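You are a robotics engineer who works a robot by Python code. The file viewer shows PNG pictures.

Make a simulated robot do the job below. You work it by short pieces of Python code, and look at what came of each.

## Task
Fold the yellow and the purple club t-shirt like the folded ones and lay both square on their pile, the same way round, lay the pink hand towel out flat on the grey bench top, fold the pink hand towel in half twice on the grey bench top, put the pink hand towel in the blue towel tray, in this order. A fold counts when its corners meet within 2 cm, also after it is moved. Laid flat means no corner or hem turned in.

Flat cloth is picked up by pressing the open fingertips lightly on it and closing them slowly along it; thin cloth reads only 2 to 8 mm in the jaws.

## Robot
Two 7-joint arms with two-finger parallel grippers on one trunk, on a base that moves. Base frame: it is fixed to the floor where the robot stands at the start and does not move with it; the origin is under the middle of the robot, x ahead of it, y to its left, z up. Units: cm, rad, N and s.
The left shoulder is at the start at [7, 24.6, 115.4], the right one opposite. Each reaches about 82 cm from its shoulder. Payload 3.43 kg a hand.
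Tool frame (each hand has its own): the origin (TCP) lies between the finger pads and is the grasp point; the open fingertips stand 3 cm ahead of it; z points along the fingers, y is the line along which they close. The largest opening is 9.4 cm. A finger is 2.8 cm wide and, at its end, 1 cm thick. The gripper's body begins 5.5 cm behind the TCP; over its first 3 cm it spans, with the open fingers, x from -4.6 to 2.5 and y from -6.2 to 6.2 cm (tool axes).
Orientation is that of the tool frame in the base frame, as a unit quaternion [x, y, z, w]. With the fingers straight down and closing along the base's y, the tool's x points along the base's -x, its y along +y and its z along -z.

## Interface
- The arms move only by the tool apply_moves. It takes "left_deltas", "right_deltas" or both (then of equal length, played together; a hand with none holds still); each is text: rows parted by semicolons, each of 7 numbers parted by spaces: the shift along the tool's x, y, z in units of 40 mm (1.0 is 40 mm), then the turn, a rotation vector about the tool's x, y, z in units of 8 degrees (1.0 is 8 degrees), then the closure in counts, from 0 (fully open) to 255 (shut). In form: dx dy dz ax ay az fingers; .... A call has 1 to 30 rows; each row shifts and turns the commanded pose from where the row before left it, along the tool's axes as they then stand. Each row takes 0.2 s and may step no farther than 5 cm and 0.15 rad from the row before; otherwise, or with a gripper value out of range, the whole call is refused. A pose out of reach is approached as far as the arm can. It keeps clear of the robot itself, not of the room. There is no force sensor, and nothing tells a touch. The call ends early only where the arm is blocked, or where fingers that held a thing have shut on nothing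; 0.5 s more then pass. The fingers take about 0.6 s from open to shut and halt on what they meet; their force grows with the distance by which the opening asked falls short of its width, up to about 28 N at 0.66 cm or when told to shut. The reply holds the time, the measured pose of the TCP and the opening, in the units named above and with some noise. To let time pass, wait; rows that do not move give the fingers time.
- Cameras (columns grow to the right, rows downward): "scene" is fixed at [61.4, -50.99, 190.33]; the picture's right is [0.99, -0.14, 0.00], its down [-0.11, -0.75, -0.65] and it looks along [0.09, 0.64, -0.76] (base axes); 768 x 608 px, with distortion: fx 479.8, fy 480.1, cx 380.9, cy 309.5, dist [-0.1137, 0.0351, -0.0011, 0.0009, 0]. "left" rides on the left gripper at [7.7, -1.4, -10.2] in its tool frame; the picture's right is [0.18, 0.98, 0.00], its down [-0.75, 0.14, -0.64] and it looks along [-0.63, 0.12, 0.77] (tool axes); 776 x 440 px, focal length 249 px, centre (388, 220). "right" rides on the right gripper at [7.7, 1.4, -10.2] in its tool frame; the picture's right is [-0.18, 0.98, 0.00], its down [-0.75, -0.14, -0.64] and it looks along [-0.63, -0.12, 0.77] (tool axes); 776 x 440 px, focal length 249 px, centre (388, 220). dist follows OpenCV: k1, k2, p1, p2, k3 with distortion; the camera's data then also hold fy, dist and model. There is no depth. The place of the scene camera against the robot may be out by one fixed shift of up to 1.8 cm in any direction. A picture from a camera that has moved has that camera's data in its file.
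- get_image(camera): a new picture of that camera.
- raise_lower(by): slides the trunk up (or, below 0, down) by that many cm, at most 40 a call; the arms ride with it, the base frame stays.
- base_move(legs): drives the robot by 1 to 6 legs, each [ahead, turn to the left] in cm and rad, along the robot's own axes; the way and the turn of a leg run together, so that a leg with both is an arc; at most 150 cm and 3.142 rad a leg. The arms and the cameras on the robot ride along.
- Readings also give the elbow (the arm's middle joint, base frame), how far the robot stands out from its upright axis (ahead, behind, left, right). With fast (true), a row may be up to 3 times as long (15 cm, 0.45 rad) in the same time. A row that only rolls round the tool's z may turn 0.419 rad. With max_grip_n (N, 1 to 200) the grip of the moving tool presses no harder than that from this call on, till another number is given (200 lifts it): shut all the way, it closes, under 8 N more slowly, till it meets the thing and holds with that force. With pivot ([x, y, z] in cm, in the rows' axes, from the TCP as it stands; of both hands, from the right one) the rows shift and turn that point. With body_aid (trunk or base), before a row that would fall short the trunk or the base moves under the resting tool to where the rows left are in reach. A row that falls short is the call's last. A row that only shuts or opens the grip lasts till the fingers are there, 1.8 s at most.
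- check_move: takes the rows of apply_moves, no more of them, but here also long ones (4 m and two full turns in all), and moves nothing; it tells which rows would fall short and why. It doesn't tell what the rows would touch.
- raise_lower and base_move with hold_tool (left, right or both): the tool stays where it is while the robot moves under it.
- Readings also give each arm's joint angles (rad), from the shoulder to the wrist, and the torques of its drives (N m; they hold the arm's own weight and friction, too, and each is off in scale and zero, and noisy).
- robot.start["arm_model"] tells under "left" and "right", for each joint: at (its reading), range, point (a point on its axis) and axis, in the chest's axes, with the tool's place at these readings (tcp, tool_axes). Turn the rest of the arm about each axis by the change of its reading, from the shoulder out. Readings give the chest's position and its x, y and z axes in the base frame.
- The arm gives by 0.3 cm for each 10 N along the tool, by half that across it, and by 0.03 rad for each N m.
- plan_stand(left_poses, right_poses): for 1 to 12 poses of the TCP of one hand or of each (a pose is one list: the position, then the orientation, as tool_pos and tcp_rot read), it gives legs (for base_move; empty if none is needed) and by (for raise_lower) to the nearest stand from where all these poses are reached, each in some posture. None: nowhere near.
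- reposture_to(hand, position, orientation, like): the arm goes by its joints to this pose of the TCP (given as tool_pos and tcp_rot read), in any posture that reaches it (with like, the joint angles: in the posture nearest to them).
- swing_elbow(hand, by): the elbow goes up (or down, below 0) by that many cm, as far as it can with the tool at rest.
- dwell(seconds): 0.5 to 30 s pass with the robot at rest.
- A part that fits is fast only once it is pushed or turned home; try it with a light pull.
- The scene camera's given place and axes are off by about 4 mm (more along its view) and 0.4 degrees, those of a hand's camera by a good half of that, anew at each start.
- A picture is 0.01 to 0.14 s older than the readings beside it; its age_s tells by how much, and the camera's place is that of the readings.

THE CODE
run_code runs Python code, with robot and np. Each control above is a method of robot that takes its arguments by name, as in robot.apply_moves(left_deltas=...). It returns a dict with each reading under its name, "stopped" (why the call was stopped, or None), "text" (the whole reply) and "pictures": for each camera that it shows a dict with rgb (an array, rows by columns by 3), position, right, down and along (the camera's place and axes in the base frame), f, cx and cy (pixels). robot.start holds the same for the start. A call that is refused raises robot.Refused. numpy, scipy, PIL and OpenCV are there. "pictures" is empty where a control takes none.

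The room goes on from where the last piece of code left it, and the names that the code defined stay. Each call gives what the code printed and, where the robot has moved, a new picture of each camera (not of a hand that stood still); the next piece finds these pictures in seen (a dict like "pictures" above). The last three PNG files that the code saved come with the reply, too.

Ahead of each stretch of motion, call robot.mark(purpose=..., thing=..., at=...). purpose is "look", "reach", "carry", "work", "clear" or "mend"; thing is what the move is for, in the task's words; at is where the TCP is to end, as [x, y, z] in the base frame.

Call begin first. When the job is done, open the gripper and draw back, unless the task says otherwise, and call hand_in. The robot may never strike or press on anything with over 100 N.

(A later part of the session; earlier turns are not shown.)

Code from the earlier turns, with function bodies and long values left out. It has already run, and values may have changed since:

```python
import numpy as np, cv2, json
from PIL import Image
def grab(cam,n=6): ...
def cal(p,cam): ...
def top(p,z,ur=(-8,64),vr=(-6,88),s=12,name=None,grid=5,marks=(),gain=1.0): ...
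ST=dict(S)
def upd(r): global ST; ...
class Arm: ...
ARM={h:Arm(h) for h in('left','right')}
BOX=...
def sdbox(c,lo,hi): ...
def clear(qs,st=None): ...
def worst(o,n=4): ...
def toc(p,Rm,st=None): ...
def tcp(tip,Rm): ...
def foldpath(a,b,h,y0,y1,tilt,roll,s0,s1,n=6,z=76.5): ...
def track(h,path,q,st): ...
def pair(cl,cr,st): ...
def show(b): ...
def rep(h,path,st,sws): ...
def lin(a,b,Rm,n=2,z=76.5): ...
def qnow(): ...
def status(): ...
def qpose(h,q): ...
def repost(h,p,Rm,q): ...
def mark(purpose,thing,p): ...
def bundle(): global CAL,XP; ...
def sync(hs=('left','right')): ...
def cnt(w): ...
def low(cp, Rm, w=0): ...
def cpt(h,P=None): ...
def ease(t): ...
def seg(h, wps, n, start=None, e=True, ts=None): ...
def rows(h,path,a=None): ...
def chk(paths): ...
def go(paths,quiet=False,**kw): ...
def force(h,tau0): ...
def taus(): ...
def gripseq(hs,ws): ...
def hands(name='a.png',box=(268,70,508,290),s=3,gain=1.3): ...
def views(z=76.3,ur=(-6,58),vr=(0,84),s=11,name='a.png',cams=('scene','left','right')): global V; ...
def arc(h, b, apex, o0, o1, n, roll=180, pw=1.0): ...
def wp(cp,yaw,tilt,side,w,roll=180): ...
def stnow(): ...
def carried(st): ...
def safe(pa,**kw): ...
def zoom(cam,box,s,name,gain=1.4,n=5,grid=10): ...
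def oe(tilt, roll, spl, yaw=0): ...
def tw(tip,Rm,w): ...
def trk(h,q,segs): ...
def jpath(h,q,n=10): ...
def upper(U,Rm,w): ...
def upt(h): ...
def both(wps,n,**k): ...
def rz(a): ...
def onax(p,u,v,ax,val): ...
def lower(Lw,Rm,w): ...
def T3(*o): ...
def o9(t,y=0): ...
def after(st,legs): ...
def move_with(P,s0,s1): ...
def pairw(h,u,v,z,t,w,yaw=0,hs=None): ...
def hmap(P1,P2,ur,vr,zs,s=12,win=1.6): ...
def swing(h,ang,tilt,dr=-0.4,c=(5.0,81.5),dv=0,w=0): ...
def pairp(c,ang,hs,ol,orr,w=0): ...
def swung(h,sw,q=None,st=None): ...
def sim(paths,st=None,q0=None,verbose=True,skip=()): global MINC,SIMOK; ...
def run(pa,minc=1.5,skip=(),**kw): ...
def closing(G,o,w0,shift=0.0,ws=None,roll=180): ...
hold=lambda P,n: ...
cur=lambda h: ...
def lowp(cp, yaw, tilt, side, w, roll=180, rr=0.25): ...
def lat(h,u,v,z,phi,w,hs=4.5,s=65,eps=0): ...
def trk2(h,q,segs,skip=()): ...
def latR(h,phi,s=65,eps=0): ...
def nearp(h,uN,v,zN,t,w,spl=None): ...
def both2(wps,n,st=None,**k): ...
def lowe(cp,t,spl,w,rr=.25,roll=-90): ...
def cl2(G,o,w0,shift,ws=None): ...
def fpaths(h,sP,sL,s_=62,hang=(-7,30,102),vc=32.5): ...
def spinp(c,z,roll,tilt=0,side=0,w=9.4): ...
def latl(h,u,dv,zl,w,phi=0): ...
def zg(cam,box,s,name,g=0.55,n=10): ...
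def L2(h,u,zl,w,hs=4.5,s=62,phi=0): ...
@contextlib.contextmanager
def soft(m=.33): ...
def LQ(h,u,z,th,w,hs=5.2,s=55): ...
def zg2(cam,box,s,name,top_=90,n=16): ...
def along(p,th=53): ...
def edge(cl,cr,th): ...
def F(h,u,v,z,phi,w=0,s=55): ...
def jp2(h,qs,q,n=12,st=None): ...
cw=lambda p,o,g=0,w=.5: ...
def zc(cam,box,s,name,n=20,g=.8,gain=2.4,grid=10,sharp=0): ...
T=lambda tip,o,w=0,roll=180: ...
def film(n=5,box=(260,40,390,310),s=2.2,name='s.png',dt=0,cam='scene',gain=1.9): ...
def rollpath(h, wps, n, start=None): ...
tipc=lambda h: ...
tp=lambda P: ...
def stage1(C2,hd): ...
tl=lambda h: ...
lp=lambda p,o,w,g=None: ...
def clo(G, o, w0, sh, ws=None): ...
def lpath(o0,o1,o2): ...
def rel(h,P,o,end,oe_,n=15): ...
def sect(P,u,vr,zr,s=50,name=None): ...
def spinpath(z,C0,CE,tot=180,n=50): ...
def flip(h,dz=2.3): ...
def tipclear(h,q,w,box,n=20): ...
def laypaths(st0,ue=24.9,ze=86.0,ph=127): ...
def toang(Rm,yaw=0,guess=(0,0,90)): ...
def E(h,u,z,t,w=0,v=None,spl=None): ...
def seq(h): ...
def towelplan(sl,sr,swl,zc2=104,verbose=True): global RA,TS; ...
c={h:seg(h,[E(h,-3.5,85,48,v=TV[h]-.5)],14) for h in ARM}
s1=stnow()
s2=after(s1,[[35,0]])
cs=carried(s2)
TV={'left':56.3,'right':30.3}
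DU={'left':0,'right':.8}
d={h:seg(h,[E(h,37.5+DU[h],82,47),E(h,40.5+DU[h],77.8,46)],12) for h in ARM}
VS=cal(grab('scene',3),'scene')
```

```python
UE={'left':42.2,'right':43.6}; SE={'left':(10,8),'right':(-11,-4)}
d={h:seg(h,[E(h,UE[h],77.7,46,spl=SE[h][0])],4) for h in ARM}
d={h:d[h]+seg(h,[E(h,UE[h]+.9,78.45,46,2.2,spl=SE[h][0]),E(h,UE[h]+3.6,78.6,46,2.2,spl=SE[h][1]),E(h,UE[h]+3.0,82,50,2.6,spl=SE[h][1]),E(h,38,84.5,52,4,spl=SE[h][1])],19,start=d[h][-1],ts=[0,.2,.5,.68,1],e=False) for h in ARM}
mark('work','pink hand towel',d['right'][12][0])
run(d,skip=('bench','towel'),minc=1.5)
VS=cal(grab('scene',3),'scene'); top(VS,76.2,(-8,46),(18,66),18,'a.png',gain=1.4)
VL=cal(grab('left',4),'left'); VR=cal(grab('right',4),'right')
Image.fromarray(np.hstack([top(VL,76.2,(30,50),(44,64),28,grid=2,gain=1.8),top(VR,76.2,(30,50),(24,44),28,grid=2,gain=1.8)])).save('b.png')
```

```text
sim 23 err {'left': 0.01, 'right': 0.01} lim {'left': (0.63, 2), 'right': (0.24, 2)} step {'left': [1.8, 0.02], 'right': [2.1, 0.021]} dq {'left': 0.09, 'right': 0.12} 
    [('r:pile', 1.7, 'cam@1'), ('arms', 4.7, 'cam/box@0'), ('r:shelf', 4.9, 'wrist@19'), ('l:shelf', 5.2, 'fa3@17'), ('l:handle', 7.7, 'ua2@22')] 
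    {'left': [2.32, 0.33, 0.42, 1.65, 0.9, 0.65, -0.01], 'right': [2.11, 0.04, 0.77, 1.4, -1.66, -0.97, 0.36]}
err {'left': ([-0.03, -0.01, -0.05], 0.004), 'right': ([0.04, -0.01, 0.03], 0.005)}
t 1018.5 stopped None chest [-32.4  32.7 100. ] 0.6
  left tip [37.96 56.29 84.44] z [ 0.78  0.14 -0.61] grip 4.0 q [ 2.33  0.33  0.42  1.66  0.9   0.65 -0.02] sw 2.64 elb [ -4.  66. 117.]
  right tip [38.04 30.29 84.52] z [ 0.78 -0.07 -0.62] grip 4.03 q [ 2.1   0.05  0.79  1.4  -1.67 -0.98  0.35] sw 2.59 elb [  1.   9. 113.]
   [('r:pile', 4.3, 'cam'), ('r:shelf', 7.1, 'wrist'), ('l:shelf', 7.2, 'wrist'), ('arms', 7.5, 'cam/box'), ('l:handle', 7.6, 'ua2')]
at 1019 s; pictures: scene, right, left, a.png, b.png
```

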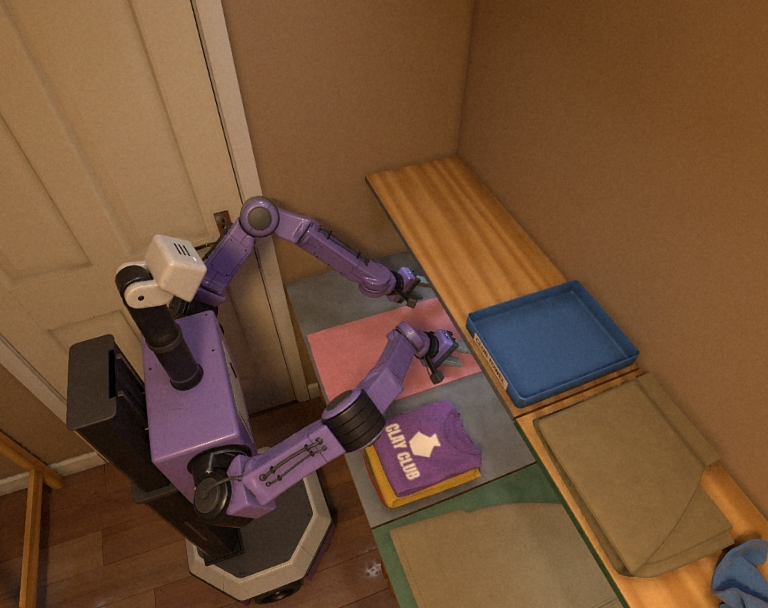

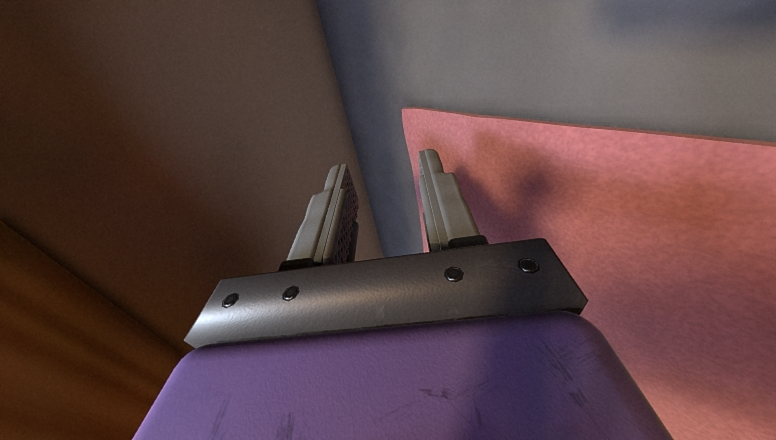

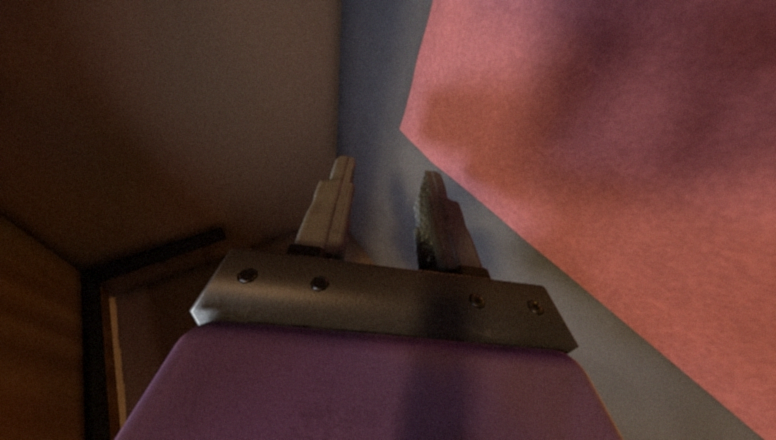

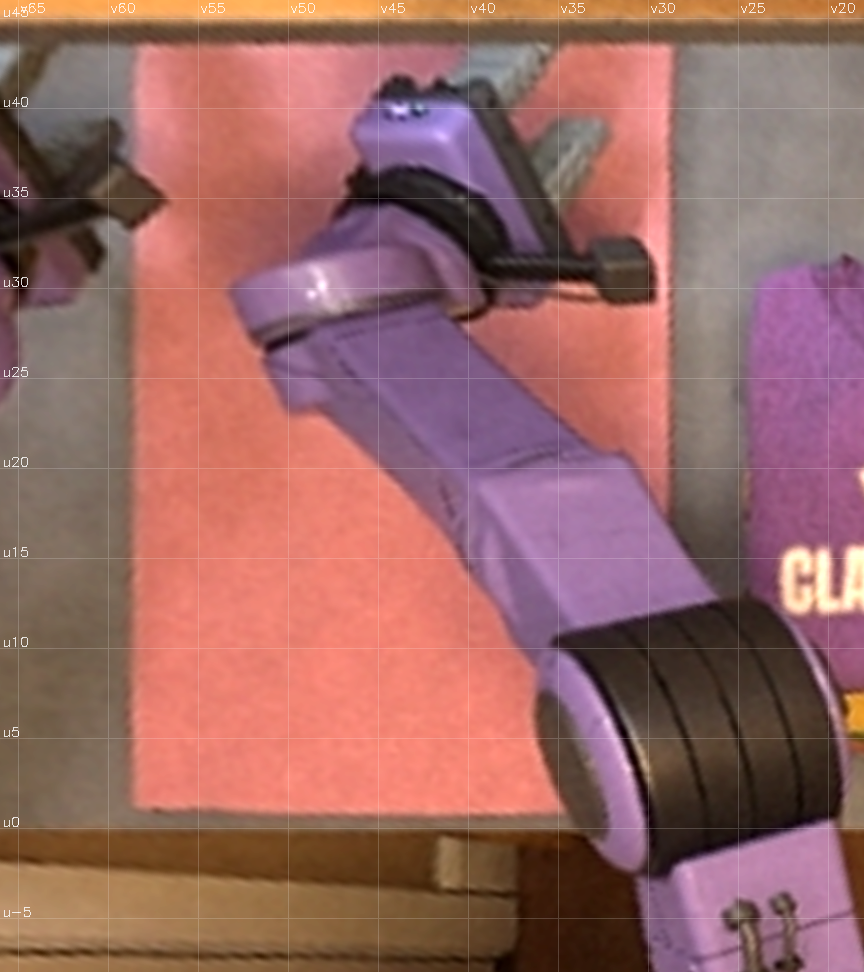

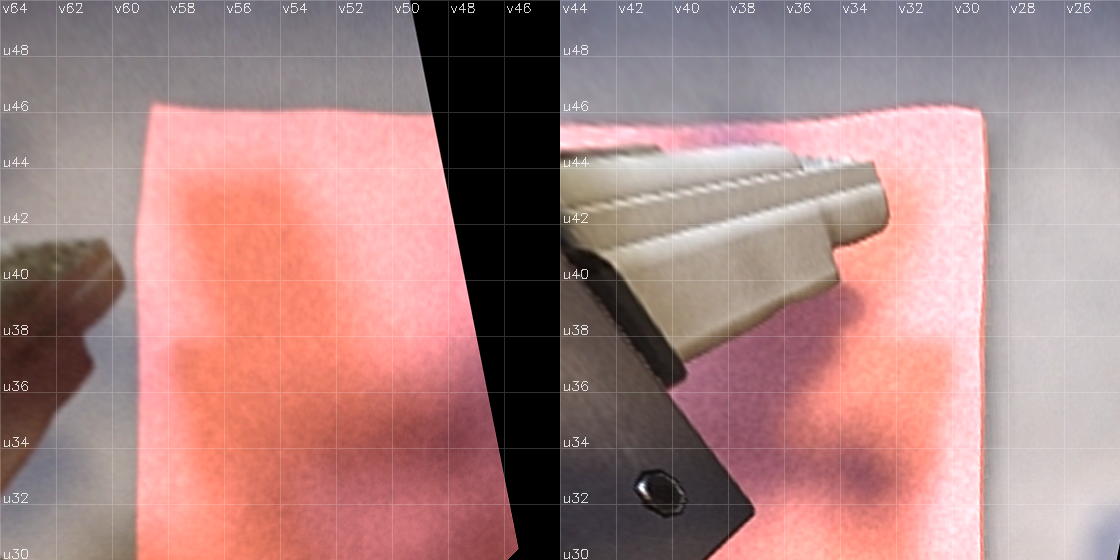

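```python
s0=stnow(); FV={'left':56.7,'right':30.7}
def foldplan(back,zc_,fw,sl,sr,swl=None,tn=0,verbose=True):
    s1=after(s0,[[back,tn]])[:3]+(zc_,); cs=carried(s1); sp={'left':sl,'right':sr}; q0=qnow()
    if swl: q0['left']=swung('left',swl)[0]
    pa={h:seg(h,[upper([2,FV[h],82],oe(60,-90,sp[h]),8),upper([3.3,FV[h],76.1],oe(60,-90,sp[h]),9.4),E(h,-.4,76.4,60,v=FV[h],spl=sp[h])],20,start=cs[h]) for h in ARM}
    pb={h:seg(h,[E(h,u,z,t,v=FV[h],spl=sp[h]) for u,z,t in((-3,79,55),(-8,84,38),(-12.9,89.8,15),(-10,88.5,8))],22,start=pa[h][-1]) for h in ARM}
    s2=after(s1,[[fw,0]])
    pc={h:seg(h,[E(h,u,z,t,v=FV[h],spl=sp[h]) for u,z,t in((17,81.5,-3),(21,77.8,-8),(25.5,78,5),(24,84,15))],20,start=move_with(pb[h][-1],s1,s2)) for h in ARM}
    print('=====',back,zc_,fw,sl,sr,swl,tn,np.round(s1,1),np.round(s2,1))
    with soft():
        q=sim(pa,s1,q0,skip=('bench','towel')); q=sim(pb,s1,q,skip=('bench','towel')); print([worst(clear(q,after(s1,[[x,0]])),1) for x in(10,18,fw)]); q=sim(pc,s2,q,skip=('bench','towel'))
foldplan(-27,113,26,12,-2); foldplan(-27,113,26,12,-2,2.95); foldplan(-27,113,26,-8,-2,3.05)
```

```text
===== -27 113 26 12 -2 None 0 [-59.4  32.4   0.6 113. ] [-33.4  32.7   0.6 113. ]
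sim 20 err {'left': 0, 'right': 0} lim {'left': (0.53, 4), 'right': (0.24, 5)} step {'left': [2.6, 0.015], 'right': [2.6, 0.014]} dq {'left': 0.1, 'right': 0.09} 
    [('arms', 7.3, 'cam/box@13'), ('l:handle', 7.6, 'elbow@15'), ('l:wall', 8.6, 'elbow@6'), ('r:pile', 11.7, 'body-@15'), ('l:frame', 15.0, 'elbow@12')] 
    {'left': [1.84, 0.27, 0.34, 1.84, -0.09, 1.31, 0.64], 'right': [1.74, -0.13, 0.56, 1.6, -2.23, -1.31, 1.29]}
sim 22 err {'left': 0.01, 'right': 0.01} lim {'left': (0.28, 4), 'right': (0.28, 2)} step {'left': [1.5, 0.064], 'right': [1.5, 0.064]} dq {'left': 0.18, 'right': 0.12} 
    [('arms', 7.3, 'cam/box@0'), ('l:wall', 7.3, 'elbow@17'), ('l:handle', 9.6, 'elbow@0'), ('r:pile', 12.9, 'body-@0'), ('l:frame', 15.0, 'elbow@2')] 
    {'left': [2.42, 0.42, 0.43, 1.95, 1.67, 1.03, -0.86], 'right': [2.06, 0.22, 0.96, 1.7, -0.91, -1.25, 0.07]}
[[('arms', 7.3, 'cam/box')], [('l:frame', 6.5, 'elbow')], [('l:frame', 5.8, 'elbow')]]
sim 20 err {'left': 0, 'right': 0.01} lim {'left': (0.57, 1), 'right': (0.44, 2)} step {'left': [2.1, 0.067], 'right': [2.1, 0.068]} dq {'left': 0.12, 'right': 0.14} 
    [('r:shelf', 3.6, 'wrist@11'), ('r:pile', 3.7, 'cam@12'), ('l:shelf', 4.0, 'wrist@11'), ('l:frame', 5.9, 'elbow@0'), ('arms', 7.3, 'cam/box@16')] 
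    {'left': [2.2, 0.31, 0.43, 1.68, 1.62, 0.88, -0.77], 'right': [1.93, 0.12, 0.88, 1.45, -1.07, -1.11, -0.04]}
===== -27 113 26 12 -2 2.95 0 [-59.4  32.4   0.6 113. ] [-33.4  32.7   0.6 113. ]
sim 20 err {'left': 0, 'right': 0} lim {'left': (0.5, 2), 'right': (0.24, 5)} step {'left': [2.6, 0.015], 'right': [2.6, 0.014]} dq {'left': 0.1, 'right': 0.09} 
    [('arms', 7.3, 'cam/box@13'), ('l:handle', 11.6, 'elbow@15'), ('r:pile', 11.7, 'body-@15'), ('l:wall', 13.3, 'elbow@6'), ('r:chest', 17.0, 'elbow@7')] 
    {'left': [1.89, 0.11, 0.22, 1.84, -0.02, 1.25, 0.81], 'right': [1.74, -0.13, 0.56, 1.6, -2.23, -1.31, 1.29]}
sim 22 err {'left': 0.01, 'right': 0.01} lim {'left': (0.28, 4), 'right': (0.28, 2)} step {'left': [1.5, 0.064], 'right': [1.5, 0.064]} dq {'left': 0.25, 'right': 0.12} 
    [('arms', 7.3, 'cam/box@0'), ('l:wall', 11.8, 'elbow@21'), ('r:pile', 12.9, 'body-@0'), ('l:handle', 13.4, 'fa0@0'), ('r:chest', 17.2, 'elbow@7')] 
    {'left': [2.49, 0.27, 0.32, 1.95, 1.89, 0.88, -0.9], 'right': [2.06, 0.22, 0.96, 1.7, -0.91, -1.25, 0.07]}
[[('arms', 7.3, 'cam/box')], [('arms', 7.3, 'cam/box')], [('arms', 7.3, 'cam/box')]]
sim 20 err {'left': 0.01, 'right': 0.01} lim {'left': (0.5, 1), 'right': (0.44, 2)} step {'left': [2.1, 0.067], 'right': [2.1, 0.068]} dq {'left': 0.12, 'right': 0.14} 
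    [('r:shelf', 3.6, 'wrist@11'), ('r:pile', 3.7, 'cam@12'), ('l:shelf', 4.0, 'wrist@11'), ('arms', 7.3, 'cam/box@16'), ('r:tray', 7.4, 'fa3@11')] 
    {'left': [2.25, 0.18, 0.31, 1.68, 1.85, 0.74, -0.8], 'right': [1.93, 0.12, 0.88, 1.45, -1.07, -1.11, -0.04]}
===== -27 113 26 -8 -2 3.05 0 [-59.4  32.4   0.6 113. ] [-33.4  32.7   0.6 113. ]
sim 20 err {'left': 0, 'right': 0} lim {'left': (0.47, 2), 'right': (0.24, 5)} step {'left': [2.8, 0.029], 'right': [2.6, 0.014]} dq {'left': 0.13, 'right': 0.09} 
    [('l:handle', 1.3, 'elbow@15'), ('l:wall', 3.2, 'elbow@12'), ('arms', 7.6, 'cam/box@0'), ('r:pile', 11.7, 'body-@15'), ('l:frame', 12.0, 'fa0@14')] 
    {'left': [1.84, 0.59, 0.35, 1.86, -0.59, 0.99, 0.84], 'right': [1.74, -0.13, 0.56, 1.6, -2.23, -1.31, 1.29]}
sim 22 err {'left': 0.01, 'right': 0.01} lim {'left': (0.25, 1), 'right': (0.28, 2)} step {'left': [1.5, 0.064], 'right': [1.5, 0.064]} dq {'left': 0.14, 'right': 0.12} 
    [('l:handle', 1.4, 'fa0@0'), ('l:wall', 2.4, 'elbow@4'), ('arms', 11.5, 'cam/box@0'), ('l:frame', 12.3, 'fa0@0'), ('r:pile', 12.9, 'body-@0')] 
    {'left': [2.57, -0.03, -0.08, 1.96, 0.61, -0.6, 1.28], 'right': [2.06, 0.22, 0.96, 1.7, -0.91, -1.25, 0.07]}
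[[('arms', 11.5, 'cam/box')], [('arms', 11.5, 'cam/box')], [('l:shelf', 10.5, 'wrist')]]
sim 20 err {'left': 0.01, 'right': 0.01} lim {'left': (0.34, 2), 'right': (0.44, 2)} step {'left': [2.1, 0.068], 'right': [2.1, 0.068]} dq {'left': 0.12, 'right': 0.14} 
    [('r:shelf', 3.6, 'wrist@11'), ('r:pile', 3.7, 'cam@12'), ('l:shelf', 3.7, 'wrist@11'), ('r:tray', 7.4, 'fa3@11'), ('arms', 11.5, 'cam/box@0')] 
    {'left': [2.32, 0.0, -0.05, 1.7, 0.61, -0.47, 1.2], 'right': [1.93, 0.12, 0.88, 1.45, -1.07, -1.11, -0.04]}
at 1019 s; pictures: none, as the robot has not moved
```

```python
FV={'left':56.7,'right':30.7}; sp={'left':12,'right':-2}
mark('reach','pink hand towel',[-2,30.7,79])
upd(robot.base_move(legs=[[-27,0]])); upd(robot.raise_lower(by=13)); upd(robot.dwell(seconds=0.5)); sync(); status()
pa={h:seg(h,[upper([0.8,FV[h],81.5],oe(60,-90,sp[h]),8)],13) for h in ARM}
if run(pa,skip=('towel',)):
    VS=cal(grab('scene',6),'scene'); top(VS,76.2,(-6,46),(18,66),19,'a.png',gain=1.4)
    VL=cal(grab('left',5),'left'); VR=cal(grab('right',5),'right')
    Image.fromarray(np.hstack([top(VL,76.2,(-4,16),(46,64),28,grid=2,gain=1.5),top(VR,76.2,(-4,16),(24,42),28,grid=2,gain=1.5)])).save('b.png')
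```

```text
t 1023.5 stopped None chest [-59.1  32.5 113. ] 0.3
  left tip [11.34 55.58 97.42] z [ 0.78  0.13 -0.61] grip 4.0 q [ 2.33  0.33  0.42  1.66  0.9   0.65 -0.02] sw 2.64 elb [-30.  66. 130.]
  right tip [11.32 29.66 97.51] z [ 0.78 -0.07 -0.62] grip 4.03 q [ 2.1   0.05  0.79  1.4  -1.67 -0.98  0.35] sw 2.59 elb [-26.   9. 126.]
   [('arms', 7.4, 'cam/box'), ('l:wall', 10.5, 'elbow'), ('r:pile', 15.9, 'body+'), ('l:frame', 16.4, 'fa0'), ('l:handle', 16.6, 'fa2')]
sim 13 err {'left': 0, 'right': 0} lim {'left': (0.59, 4), 'right': (0.3, 2)} step {'left': [2.4, 0.017], 'right': [2.4, 0.015]} dq {'left': 0.11, 'right': 0.1} 
    [('arms', 7.3, 'cam/box@12'), ('l:wall', 9.4, 'elbow@5'), ('r:bench', 9.7, 'body+@10'), ('l:bench', 9.7, 'body+@10'), ('l:handle', 10.2, 'fa0@11')] 
    {'left': [1.91, 0.28, 0.33, 1.92, -0.09, 1.34, 0.63], 'right': [1.79, -0.1, 0.6, 1.68, -2.21, -1.36, 1.29]}
err {'left': ([0.01, 0.03, 0.05], 0.005), 'right': ([-0.01, -0.04, 0.05], 0.004)}
t 1027.1 stopped None chest [-59.2  32.5 113.1] 0.3
  left tip [-1.19 56.74 78.09] z [ 0.85  0.21 -0.49] grip 8.01 q [ 1.9   0.29  0.33  1.92 -0.1   1.34  0.62] sw 2.68 elb [-25.  65. 120.]
  right tip [-1.21 30.66 78.09] z [ 0.87 -0.03 -0.5 ] grip 8.04 q [ 1.78 -0.1   0.6   1.68 -2.22 -1.36  1.29] sw 2.64 elb [-24.  13. 117.]
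   [('arms', 7.4, 'cam/box'), ('r:bench', 9.9, 'body+'), ('l:bench', 9.9, 'body+'), ('l:handle', 10.2, 'fa0'), ('l:wall', 11.4, 'elbow')]
at 1027 s; pictures: scene, right, left, a.png, b.png
```

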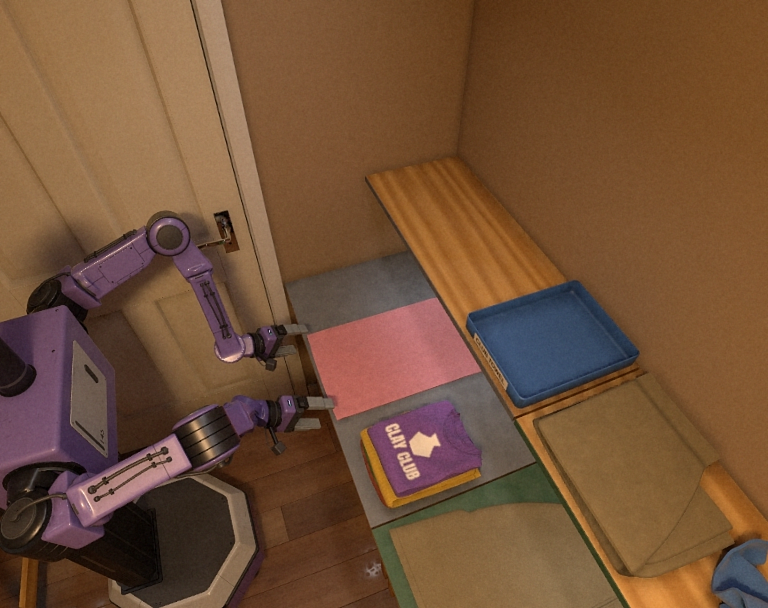

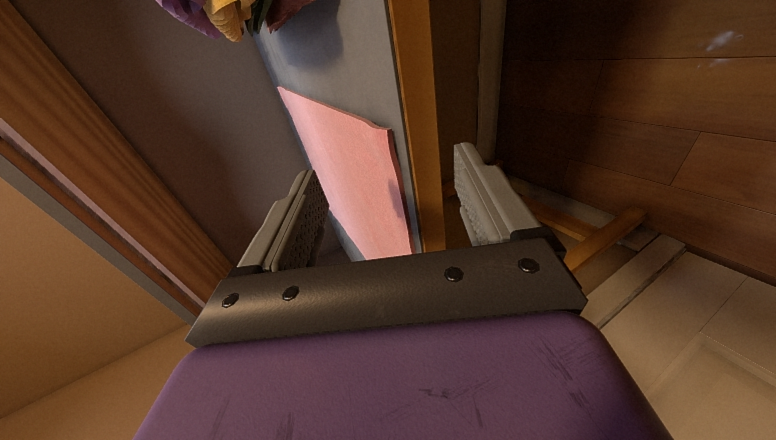

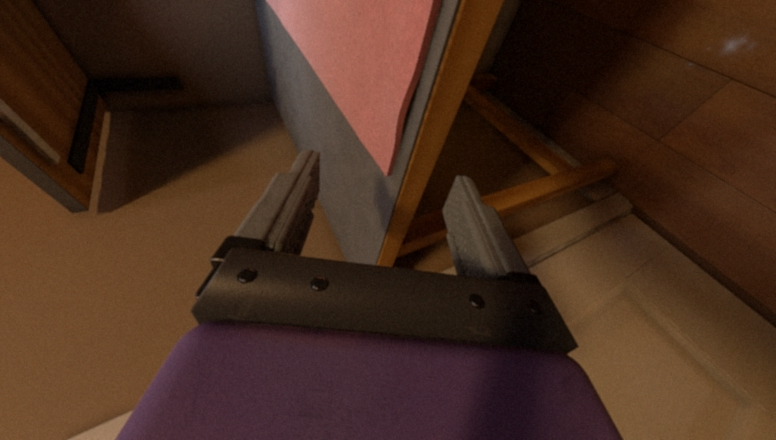

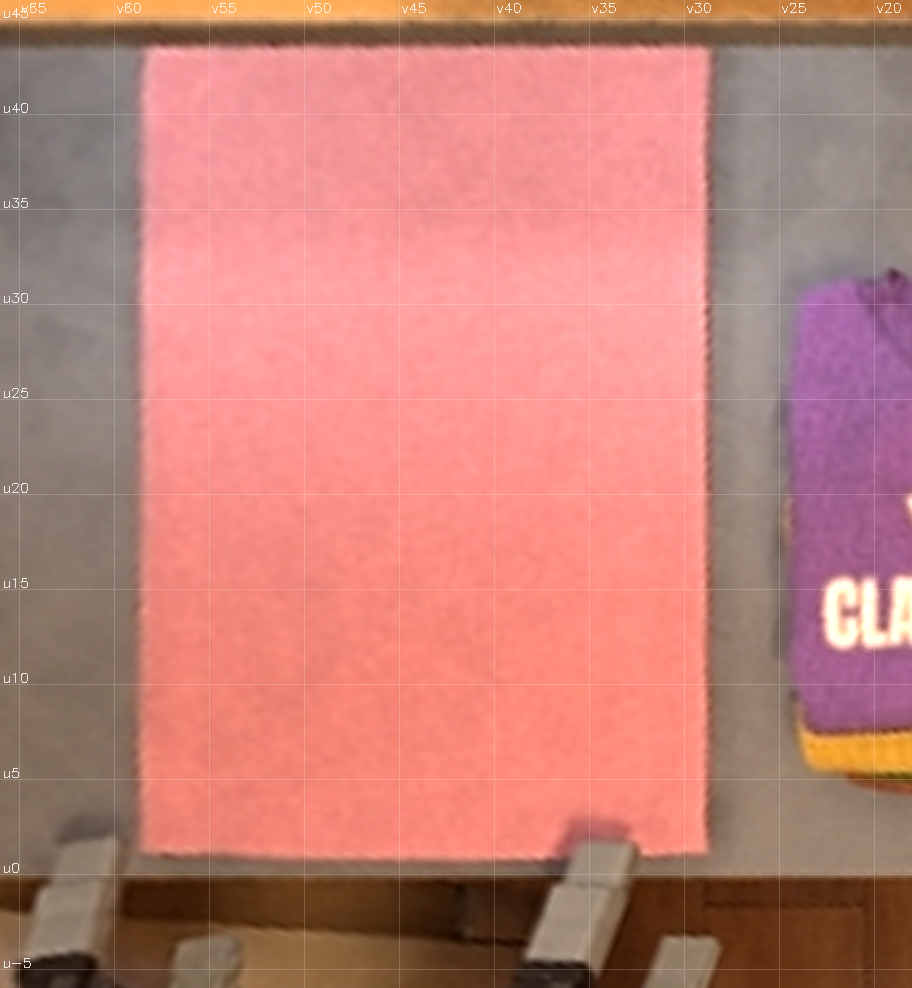

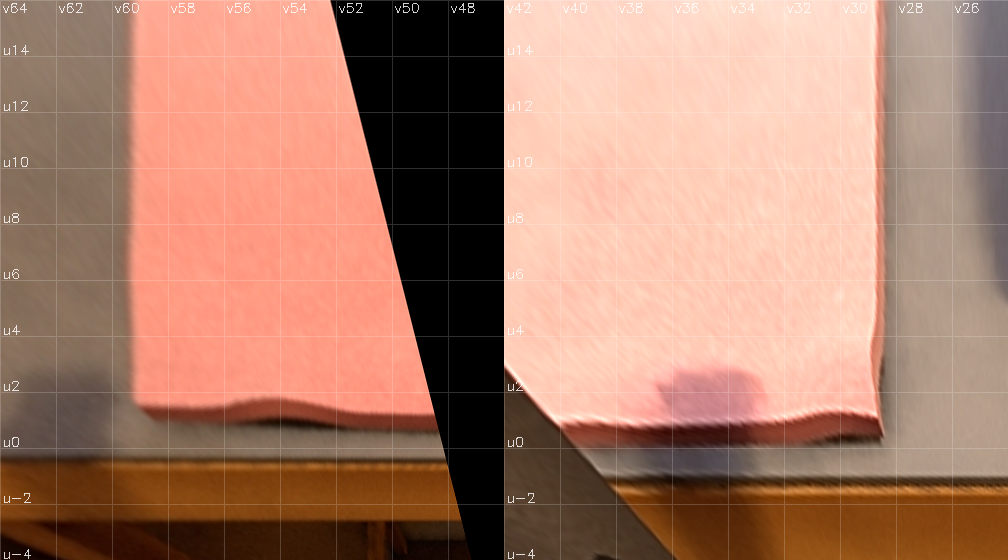

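```python
FV={'left':56.85,'right':30.65}; ZP={'left':76.12,'right':76.05}
HV={h:(FV[h],oe(60,-90,sp[h])) for h in ARM}
pa={h:seg(h,[upper([2.2,v,79.6],Rm,9.4),upper([3.2,v,78.0],Rm,9.4),upper([3.4,v,ZP[h]+.1],Rm,9.4)],8,ts=[0,.4,.7,1]) for h,(v,Rm) in HV.items()}
pb={h:seg(h,[upper([3.25,v,ZP[h]],Rm,9.4),upper([0.7,v,ZP[h]],Rm,8.0)],6,start=pa[h][-1],ts=[0,.17,1],e=False) for h,(v,Rm) in HV.items()}
pc={h:seg(h,[upper([0.2,v,76.2],Rm,3.5),upper([0.0,v,76.3],Rm,0.6)],9,start=pb[h][-1],ts=[0,.55,1],e=False) for h,(v,Rm) in HV.items()}
for h in pc: pc[h]+=[(pc[h][-1][0]+np.array([-.1*i,0,.05*i]),pc[h][-1][1],0) for i in(1,2,3)]
mark('reach','pink hand towel',pc['right'][-1][0])
if run({h:pa[h]+pb[h]+pc[h] for h in ARM},minc=2,skip=('bench','towel'),quiet=True):
    print('grips',ST['left_grip_width'],ST['right_grip_width'])
    hands('a.png',box=(290,60,490,240),s=4)
    if min(ST['left_grip_width'],ST['right_grip_width'])>.2:
        pb={h:seg(h,[E(h,u,z,t,v=FV[h],spl=sp[h]) for u,z,t in((-3,79,55),(-8,84,38),(-12.6,89.6,15))],18) for h in ARM}
        mark('work','pink hand towel',[21,30.7,81])
        run(pb,skip=('bench','towel'))
        VS=cal(grab('scene',4),'scene'); top(VS,76.2,(-12,32),(18,66),19,'b.png',gain=1.4)
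```

```text
sim 26 err {'left': 0.01, 'right': 0.01} lim {'left': (0.61, 4), 'right': (0.25, 2)} step {'left': [1.1, 0], 'right': [1.1, 0]} dq {'left': 0.04, 'right': 0.04} 
    [('arms', 7.3, 'cam/box@0'), ('l:handle', 7.5, 'elbow@8'), ('l:wall', 11.5, 'elbow@0'), ('r:pile', 11.5, 'body-@7'), ('l:frame', 14.7, 'elbow@22')] 
    {'left': [1.84, 0.28, 0.34, 1.85, -0.11, 1.32, 0.64], 'right': [1.72, -0.11, 0.58, 1.6, -2.25, -1.33, 1.28]}
grips 0.57 0.31
sim 18 err {'left': 0, 'right': 0.01} lim {'left': (0.29, 4), 'right': (0.29, 2)} step {'left': [1.3, 0.066], 'right': [1.3, 0.066]} dq {'left': 0.17, 'right': 0.11} 
    [('l:wall', 7.0, 'elbow@17'), ('arms', 7.5, 'cam/box@11'), ('l:handle', 9.4, 'elbow@0'), ('r:pile', 12.9, 'body-@0'), ('l:frame', 14.6, 'elbow@2')] 
    {'left': [2.56, 0.46, 0.38, 2.17, 1.49, 0.94, -0.59], 'right': [2.17, 0.23, 0.94, 1.9, -1.08, -1.17, 0.27]}
err {'left': ([-0.04, -0.01, -0.04], 0.006), 'right': ([-0.04, 0.01, 0.01], 0.005)}
t 1036.8 stopped None chest [-59.2  32.5 113. ] 0.3
  left tip [-12.63  56.84  89.56] z [ 0.26  0.21 -0.94] grip 0.29 q [ 2.56  0.46  0.38  2.18  1.48  0.94 -0.58] sw 2.6 elb [-36.  69. 134.]
  right tip [-12.63  30.67  89.61] z [ 0.26 -0.03 -0.97] grip 0.29 q [ 2.16  0.23  0.95  1.91 -1.09 -1.18  0.28] sw 2.46 elb [-27.   4. 128.]
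   [('l:wall', 6.9, 'elbow'), ('arms', 7.5, 'cam/box'), ('l:handle', 15.6, 'box'), ('r:chest', 18.9, 'elbow'), ('l:frame', 19.2, 'fa0')]
at 1037 s; pictures: scene, right, left, a.png, b.png
```

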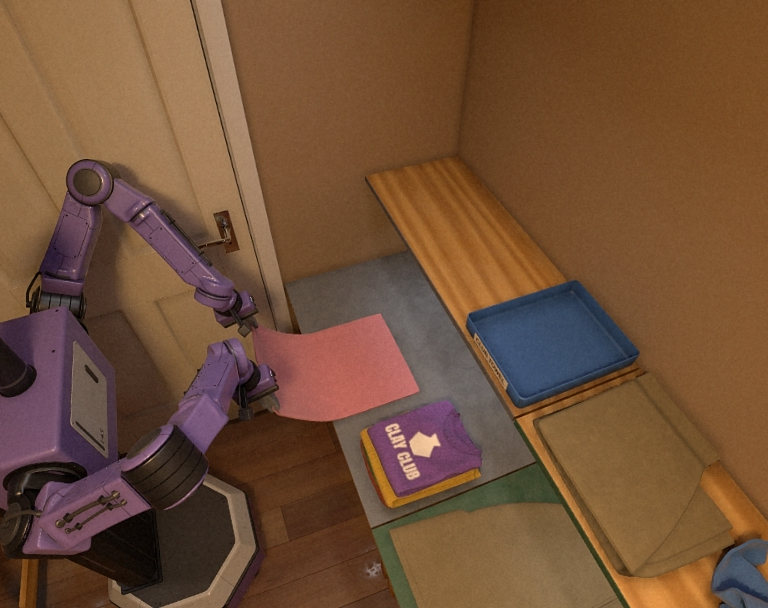

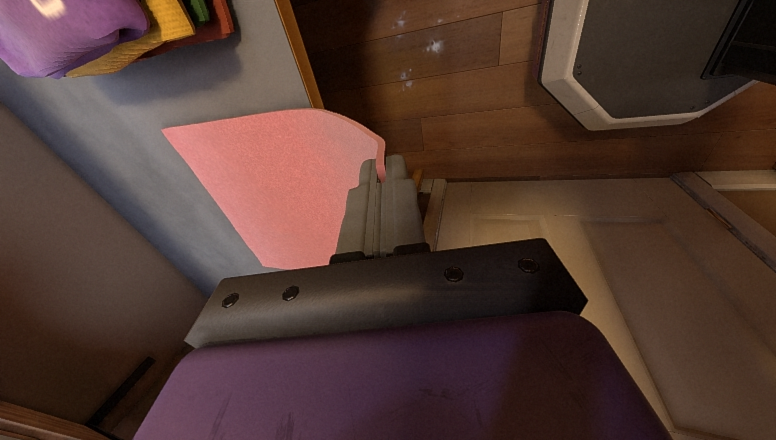

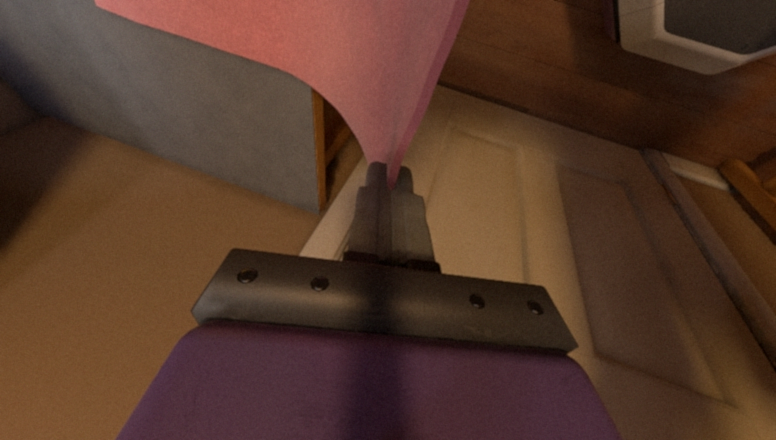

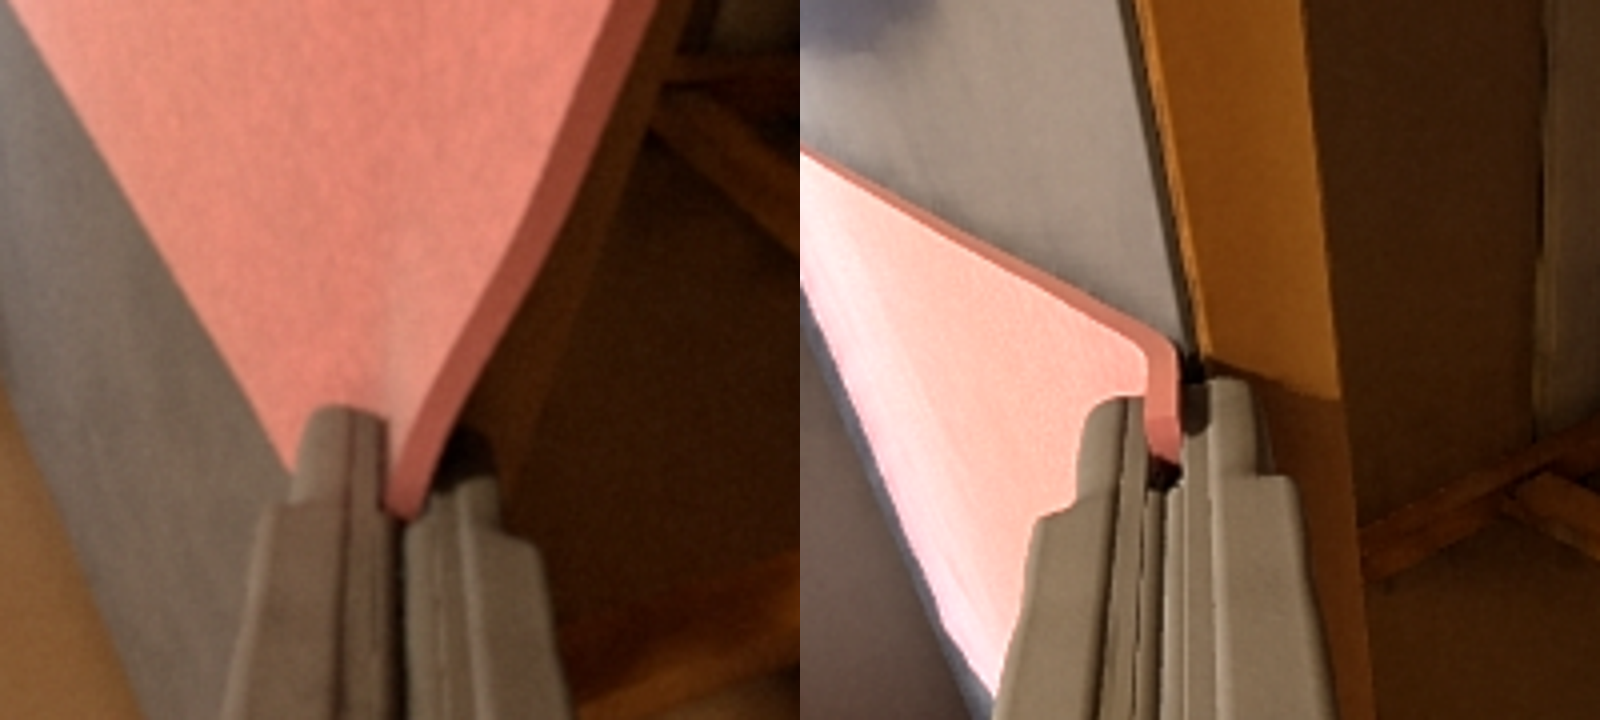

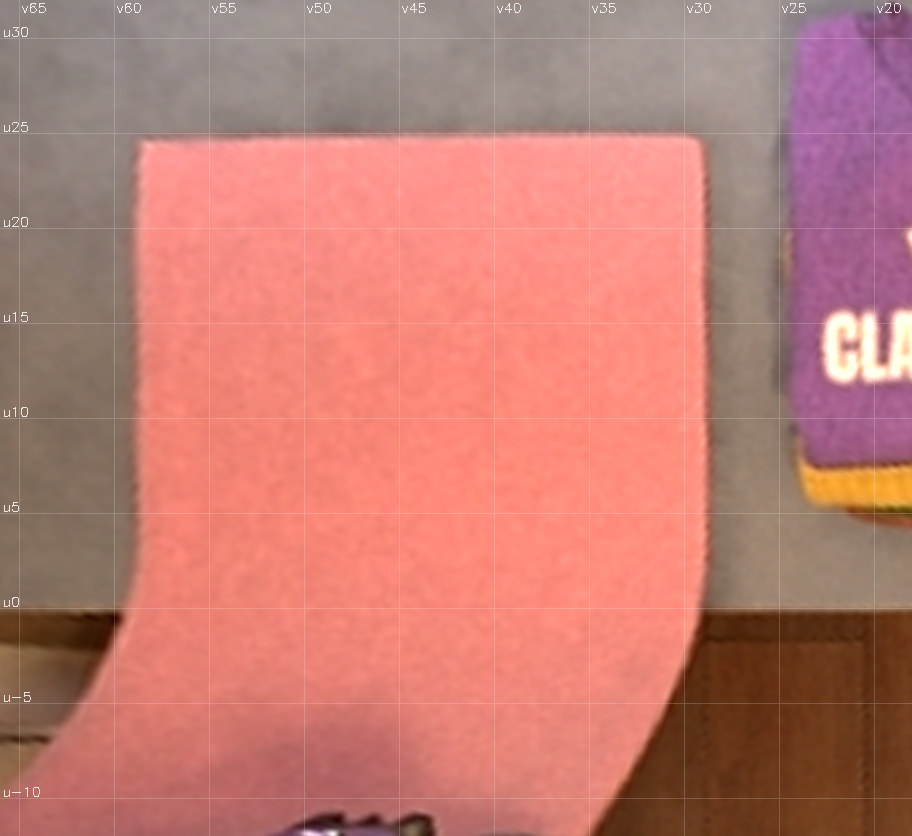

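```python
import inspect, linecache
print(BOX)
status()
ps=zc('scene',(330,120,768,560),2,'a.png',n=6,gain=1.2,grid=0)
hands('b.png',box=(0,0,776,440),s=1)
```

```text
{'bench': ([0, -200, 71], [60, 82, 75.9]), 'shelf': ([29, -200, 107.6], [60, 82, 109.8]), 'wall': ([-200, 82.4, 0], [100, 120, 300]), 'frame': ([-11, 80.5, 0], [-2, 90, 300]), 'handle': ([-26, 75.5, 97], [-9, 90, 107]), 'back': ([58.4, -200, 0], [90, 100, 300]), 'pile': ([4, 0.5, 70], [30, 22, 85.5]), 'tray': ([30, 1, 109], [58, 23, 114.5]), 'towel': ([30, 26, 109], [56, 52, 115])}
t 1036.8 stopped None chest [-59.2  32.5 113. ] 0.3
  left tip [-12.63  56.84  89.56] z [ 0.26  0.21 -0.94] grip 0.29 q [ 2.56  0.46  0.38  2.18  1.48  0.94 -0.58] sw 2.6 elb [-36.  69. 134.]
  right tip [-12.63  30.67  89.61] z [ 0.26 -0.03 -0.97] grip 0.29 q [ 2.16  0.23  0.95  1.91 -1.09 -1.18  0.28] sw 2.46 elb [-27.   4. 128.]
   [('l:wall', 6.9, 'elbow'), ('arms', 7.5, 'cam/box'), ('l:handle', 15.6, 'box'), ('r:chest', 18.9, 'elbow'), ('l:frame', 19.2, 'fa0')]
at 1037 s; pictures: a.png, b.png
```

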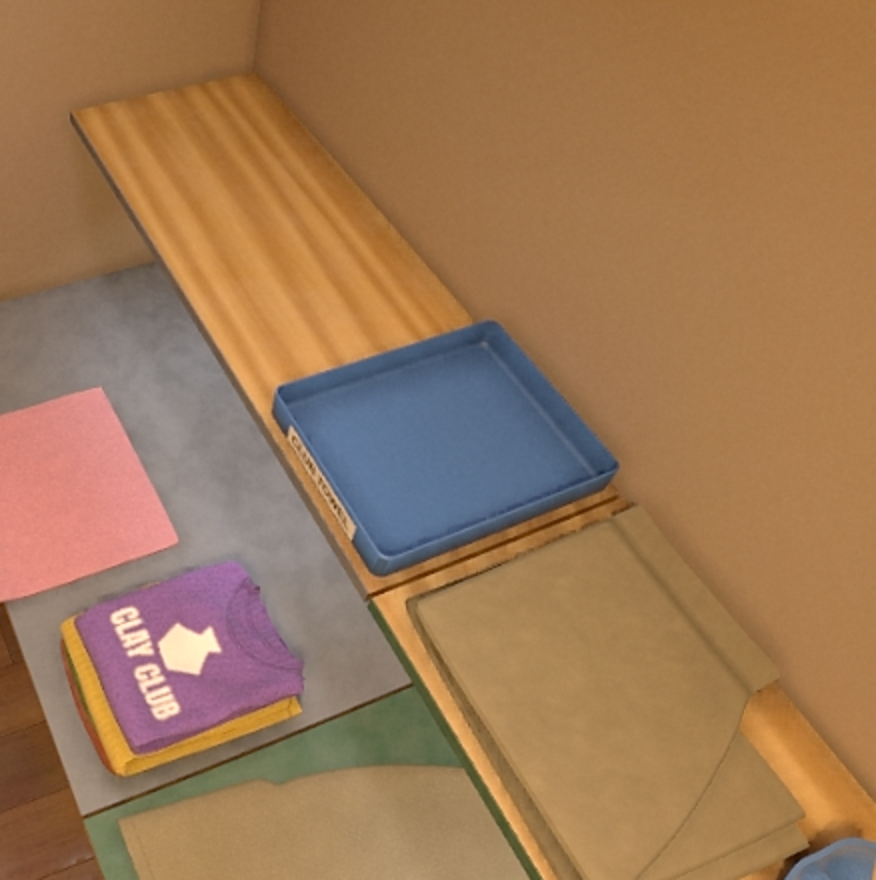

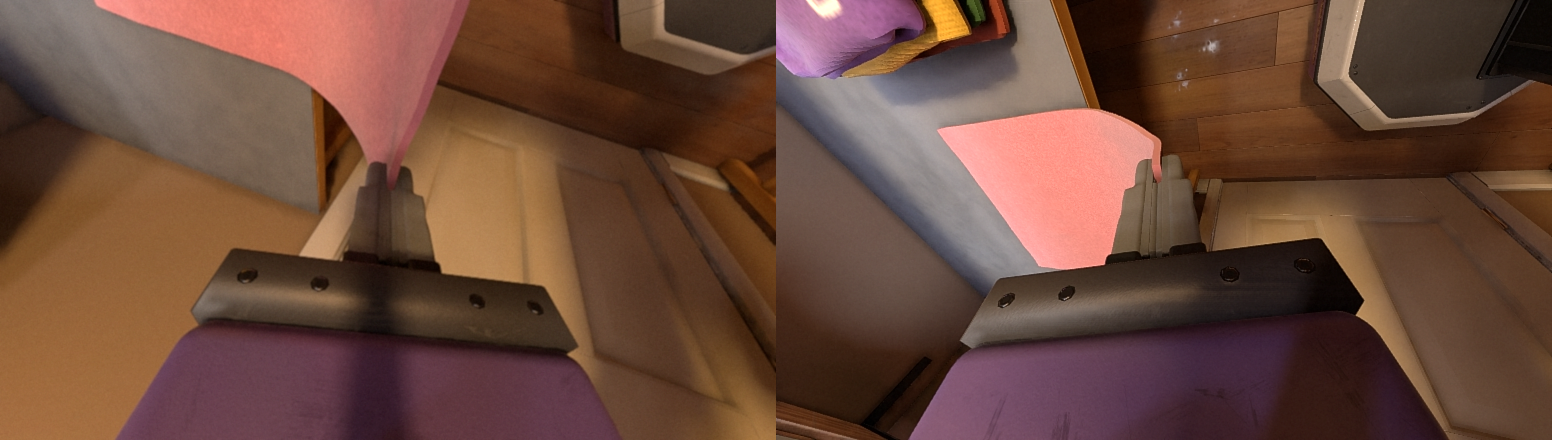

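```python
ks=[k for k in linecache.cache if k.startswith('code')]
ks=sorted(ks,key=lambda k:int(k[4:]))
print(ks[-8:])
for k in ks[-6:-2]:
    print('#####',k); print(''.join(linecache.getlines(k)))
ps=zc('scene',(100,150,540,600),2,'a.png',n=6,gain=1.2,grid=0)
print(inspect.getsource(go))
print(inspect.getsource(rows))
```

```text
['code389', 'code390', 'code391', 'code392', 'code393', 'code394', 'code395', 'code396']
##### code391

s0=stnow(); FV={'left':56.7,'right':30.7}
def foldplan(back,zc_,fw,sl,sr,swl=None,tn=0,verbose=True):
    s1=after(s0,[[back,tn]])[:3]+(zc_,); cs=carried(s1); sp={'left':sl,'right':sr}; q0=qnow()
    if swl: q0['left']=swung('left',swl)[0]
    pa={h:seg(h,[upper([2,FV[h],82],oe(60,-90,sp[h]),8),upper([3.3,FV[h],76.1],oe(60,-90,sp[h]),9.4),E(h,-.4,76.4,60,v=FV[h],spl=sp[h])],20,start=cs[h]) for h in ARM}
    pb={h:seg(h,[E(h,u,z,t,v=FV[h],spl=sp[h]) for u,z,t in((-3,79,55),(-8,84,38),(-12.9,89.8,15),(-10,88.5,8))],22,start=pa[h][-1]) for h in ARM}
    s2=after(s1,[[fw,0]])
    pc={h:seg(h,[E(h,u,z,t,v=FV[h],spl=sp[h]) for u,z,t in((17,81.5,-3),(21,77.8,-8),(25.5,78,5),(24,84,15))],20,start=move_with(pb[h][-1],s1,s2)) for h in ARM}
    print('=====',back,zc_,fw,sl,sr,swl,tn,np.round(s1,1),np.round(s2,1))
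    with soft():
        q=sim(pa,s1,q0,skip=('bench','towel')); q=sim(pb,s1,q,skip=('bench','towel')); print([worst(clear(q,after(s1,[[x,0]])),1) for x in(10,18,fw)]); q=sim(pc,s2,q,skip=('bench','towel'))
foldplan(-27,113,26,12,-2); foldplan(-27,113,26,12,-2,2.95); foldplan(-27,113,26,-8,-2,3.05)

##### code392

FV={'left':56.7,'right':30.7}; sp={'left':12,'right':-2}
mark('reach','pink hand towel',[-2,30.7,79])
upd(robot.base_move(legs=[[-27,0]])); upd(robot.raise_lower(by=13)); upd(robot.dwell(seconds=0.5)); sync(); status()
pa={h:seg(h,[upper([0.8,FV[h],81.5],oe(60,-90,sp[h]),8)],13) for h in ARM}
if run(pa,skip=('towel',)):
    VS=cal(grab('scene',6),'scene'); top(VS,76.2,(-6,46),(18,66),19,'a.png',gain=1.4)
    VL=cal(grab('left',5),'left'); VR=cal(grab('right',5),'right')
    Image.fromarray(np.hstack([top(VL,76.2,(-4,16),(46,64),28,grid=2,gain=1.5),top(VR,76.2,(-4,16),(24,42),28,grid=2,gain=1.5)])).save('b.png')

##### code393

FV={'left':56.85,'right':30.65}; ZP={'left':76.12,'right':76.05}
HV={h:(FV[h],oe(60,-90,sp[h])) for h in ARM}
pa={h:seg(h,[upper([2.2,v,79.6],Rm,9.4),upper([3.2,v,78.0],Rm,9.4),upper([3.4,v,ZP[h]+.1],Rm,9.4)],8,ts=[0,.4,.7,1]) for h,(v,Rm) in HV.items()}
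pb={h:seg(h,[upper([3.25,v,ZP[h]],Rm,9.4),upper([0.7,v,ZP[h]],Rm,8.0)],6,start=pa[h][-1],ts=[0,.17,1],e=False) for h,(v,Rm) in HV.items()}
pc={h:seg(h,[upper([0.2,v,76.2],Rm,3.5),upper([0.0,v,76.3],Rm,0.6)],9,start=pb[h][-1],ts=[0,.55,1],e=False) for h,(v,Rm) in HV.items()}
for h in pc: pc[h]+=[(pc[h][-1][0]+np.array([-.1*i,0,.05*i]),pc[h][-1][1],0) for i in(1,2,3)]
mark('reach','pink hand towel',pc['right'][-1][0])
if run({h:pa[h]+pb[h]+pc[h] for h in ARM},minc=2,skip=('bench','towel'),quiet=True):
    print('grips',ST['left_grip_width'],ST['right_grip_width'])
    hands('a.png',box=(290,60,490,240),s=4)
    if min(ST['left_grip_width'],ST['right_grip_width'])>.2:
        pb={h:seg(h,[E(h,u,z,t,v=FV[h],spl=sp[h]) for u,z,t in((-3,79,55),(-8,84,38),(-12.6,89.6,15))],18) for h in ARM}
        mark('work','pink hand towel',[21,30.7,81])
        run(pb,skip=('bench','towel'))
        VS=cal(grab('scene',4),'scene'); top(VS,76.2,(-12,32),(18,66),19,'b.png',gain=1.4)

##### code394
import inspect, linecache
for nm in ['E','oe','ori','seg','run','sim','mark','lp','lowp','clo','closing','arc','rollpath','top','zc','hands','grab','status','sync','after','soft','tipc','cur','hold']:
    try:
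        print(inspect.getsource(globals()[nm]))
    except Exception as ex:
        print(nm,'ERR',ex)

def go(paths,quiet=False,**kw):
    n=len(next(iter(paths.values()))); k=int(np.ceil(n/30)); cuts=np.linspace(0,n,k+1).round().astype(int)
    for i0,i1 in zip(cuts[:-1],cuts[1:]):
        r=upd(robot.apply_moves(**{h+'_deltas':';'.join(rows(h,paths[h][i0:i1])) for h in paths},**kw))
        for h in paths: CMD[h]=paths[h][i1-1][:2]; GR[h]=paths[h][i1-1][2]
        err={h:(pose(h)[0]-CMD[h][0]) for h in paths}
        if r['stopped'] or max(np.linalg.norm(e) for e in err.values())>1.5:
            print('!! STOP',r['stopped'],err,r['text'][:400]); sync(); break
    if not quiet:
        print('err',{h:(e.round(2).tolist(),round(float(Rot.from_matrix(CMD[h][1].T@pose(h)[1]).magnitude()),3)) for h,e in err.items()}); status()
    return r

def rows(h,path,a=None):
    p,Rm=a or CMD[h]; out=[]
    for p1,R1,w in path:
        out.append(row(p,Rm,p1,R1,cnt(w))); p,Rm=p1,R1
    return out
at 1037 s; pictures: a.png
```

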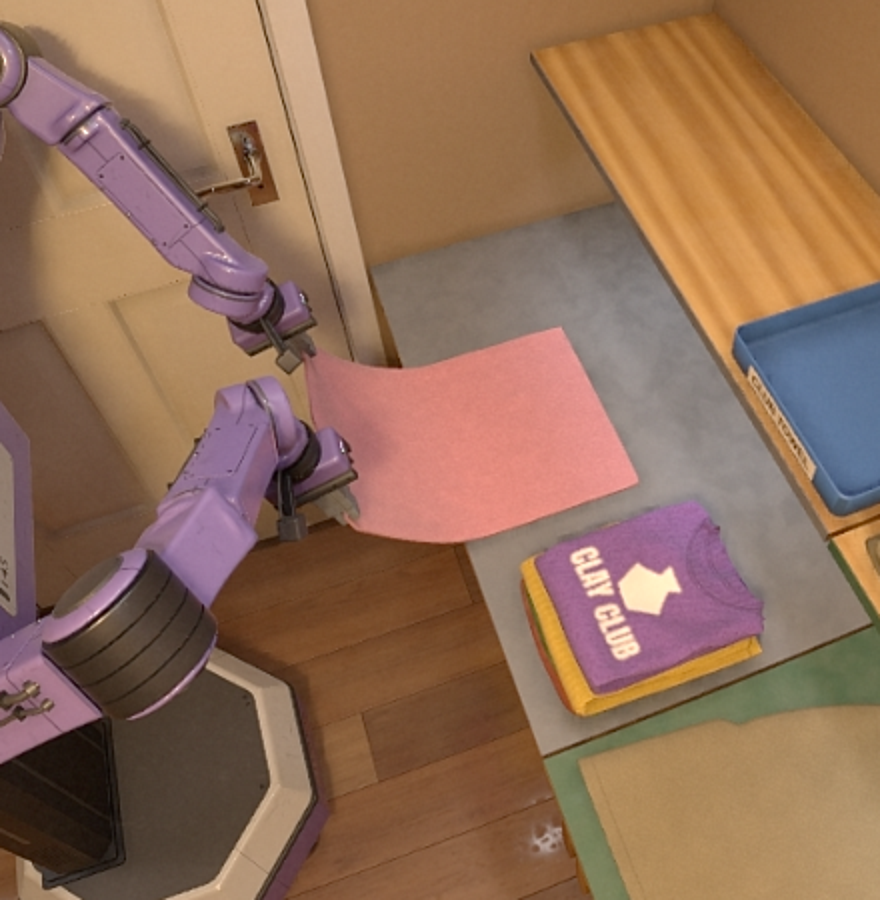

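```python
EE=lambda h,u,z,t,w=0,dv=0:E(h,u,z,t,w,v=FV[h]+dv,spl=sp[h])
pa={h:seg(h,[EE(h,-10.2,89.3,8)],4) for h in ARM}
s0=stnow(); s2=after(s0,[[26,0]])
with soft():
    q=sim(pa,skip=('bench','towel')); print([worst(clear(q,after(s0,[[x,0]])),2) for x in(10,18,26)])
    pc={h:seg(h,[EE(h,u,z,t) for u,z,t in((17,82,-3),(20,79,-7),(22.6,77.8,-8),(25.5,78,5),(24,84,15))],20,start=move_with(pa[h][-1],s0,s2)) for h in ARM}
    q=sim(pc,s2,q,skip=('bench','towel'))
```

```text
sim 4 err {'left': 0, 'right': 0} lim {'left': (0.38, 4), 'right': (0.63, 2)} step {'left': [0.9, 0.038], 'right': [0.9, 0.038]} dq {'left': 0.09, 'right': 0.06} 
    [('l:wall', 6.9, 'elbow@0'), ('arms', 7.5, 'cam/box@1'), ('l:handle', 15.6, 'box@3'), ('l:frame', 17.2, 'fa0@3'), ('r:pile', 18.8, 'body-@3')] 
    {'left': [2.45, 0.45, 0.43, 1.98, 1.66, 1.06, -0.86], 'right': [2.07, 0.23, 0.98, 1.72, -0.91, -1.27, 0.09]}
[[('l:wall', 7.3, 'elbow'), ('arms', 7.5, 'cam/box')], [('l:frame', 6.2, 'elbow'), ('l:wall', 7.3, 'elbow')], [('l:frame', 5.3, 'elbow'), ('l:wall', 7.2, 'elbow')]]
sim 20 err {'left': 0, 'right': 0.01} lim {'left': (0.53, 1), 'right': (0.42, 2)} step {'left': [2.0, 0.086], 'right': [2.0, 0.086]} dq {'left': 0.13, 'right': 0.16} 
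    [('r:shelf', 3.2, 'wrist@10'), ('l:shelf', 3.6, 'wrist@11'), ('r:pile', 3.7, 'cam@12'), ('l:frame', 5.4, 'elbow@0'), ('r:tray', 6.9, 'fa3@10')] 
    {'left': [2.21, 0.33, 0.43, 1.7, 1.6, 0.88, -0.76], 'right': [1.92, 0.12, 0.89, 1.45, -1.07, -1.12, -0.03]}
at 1037 s; pictures: none, as the robot has not moved
```

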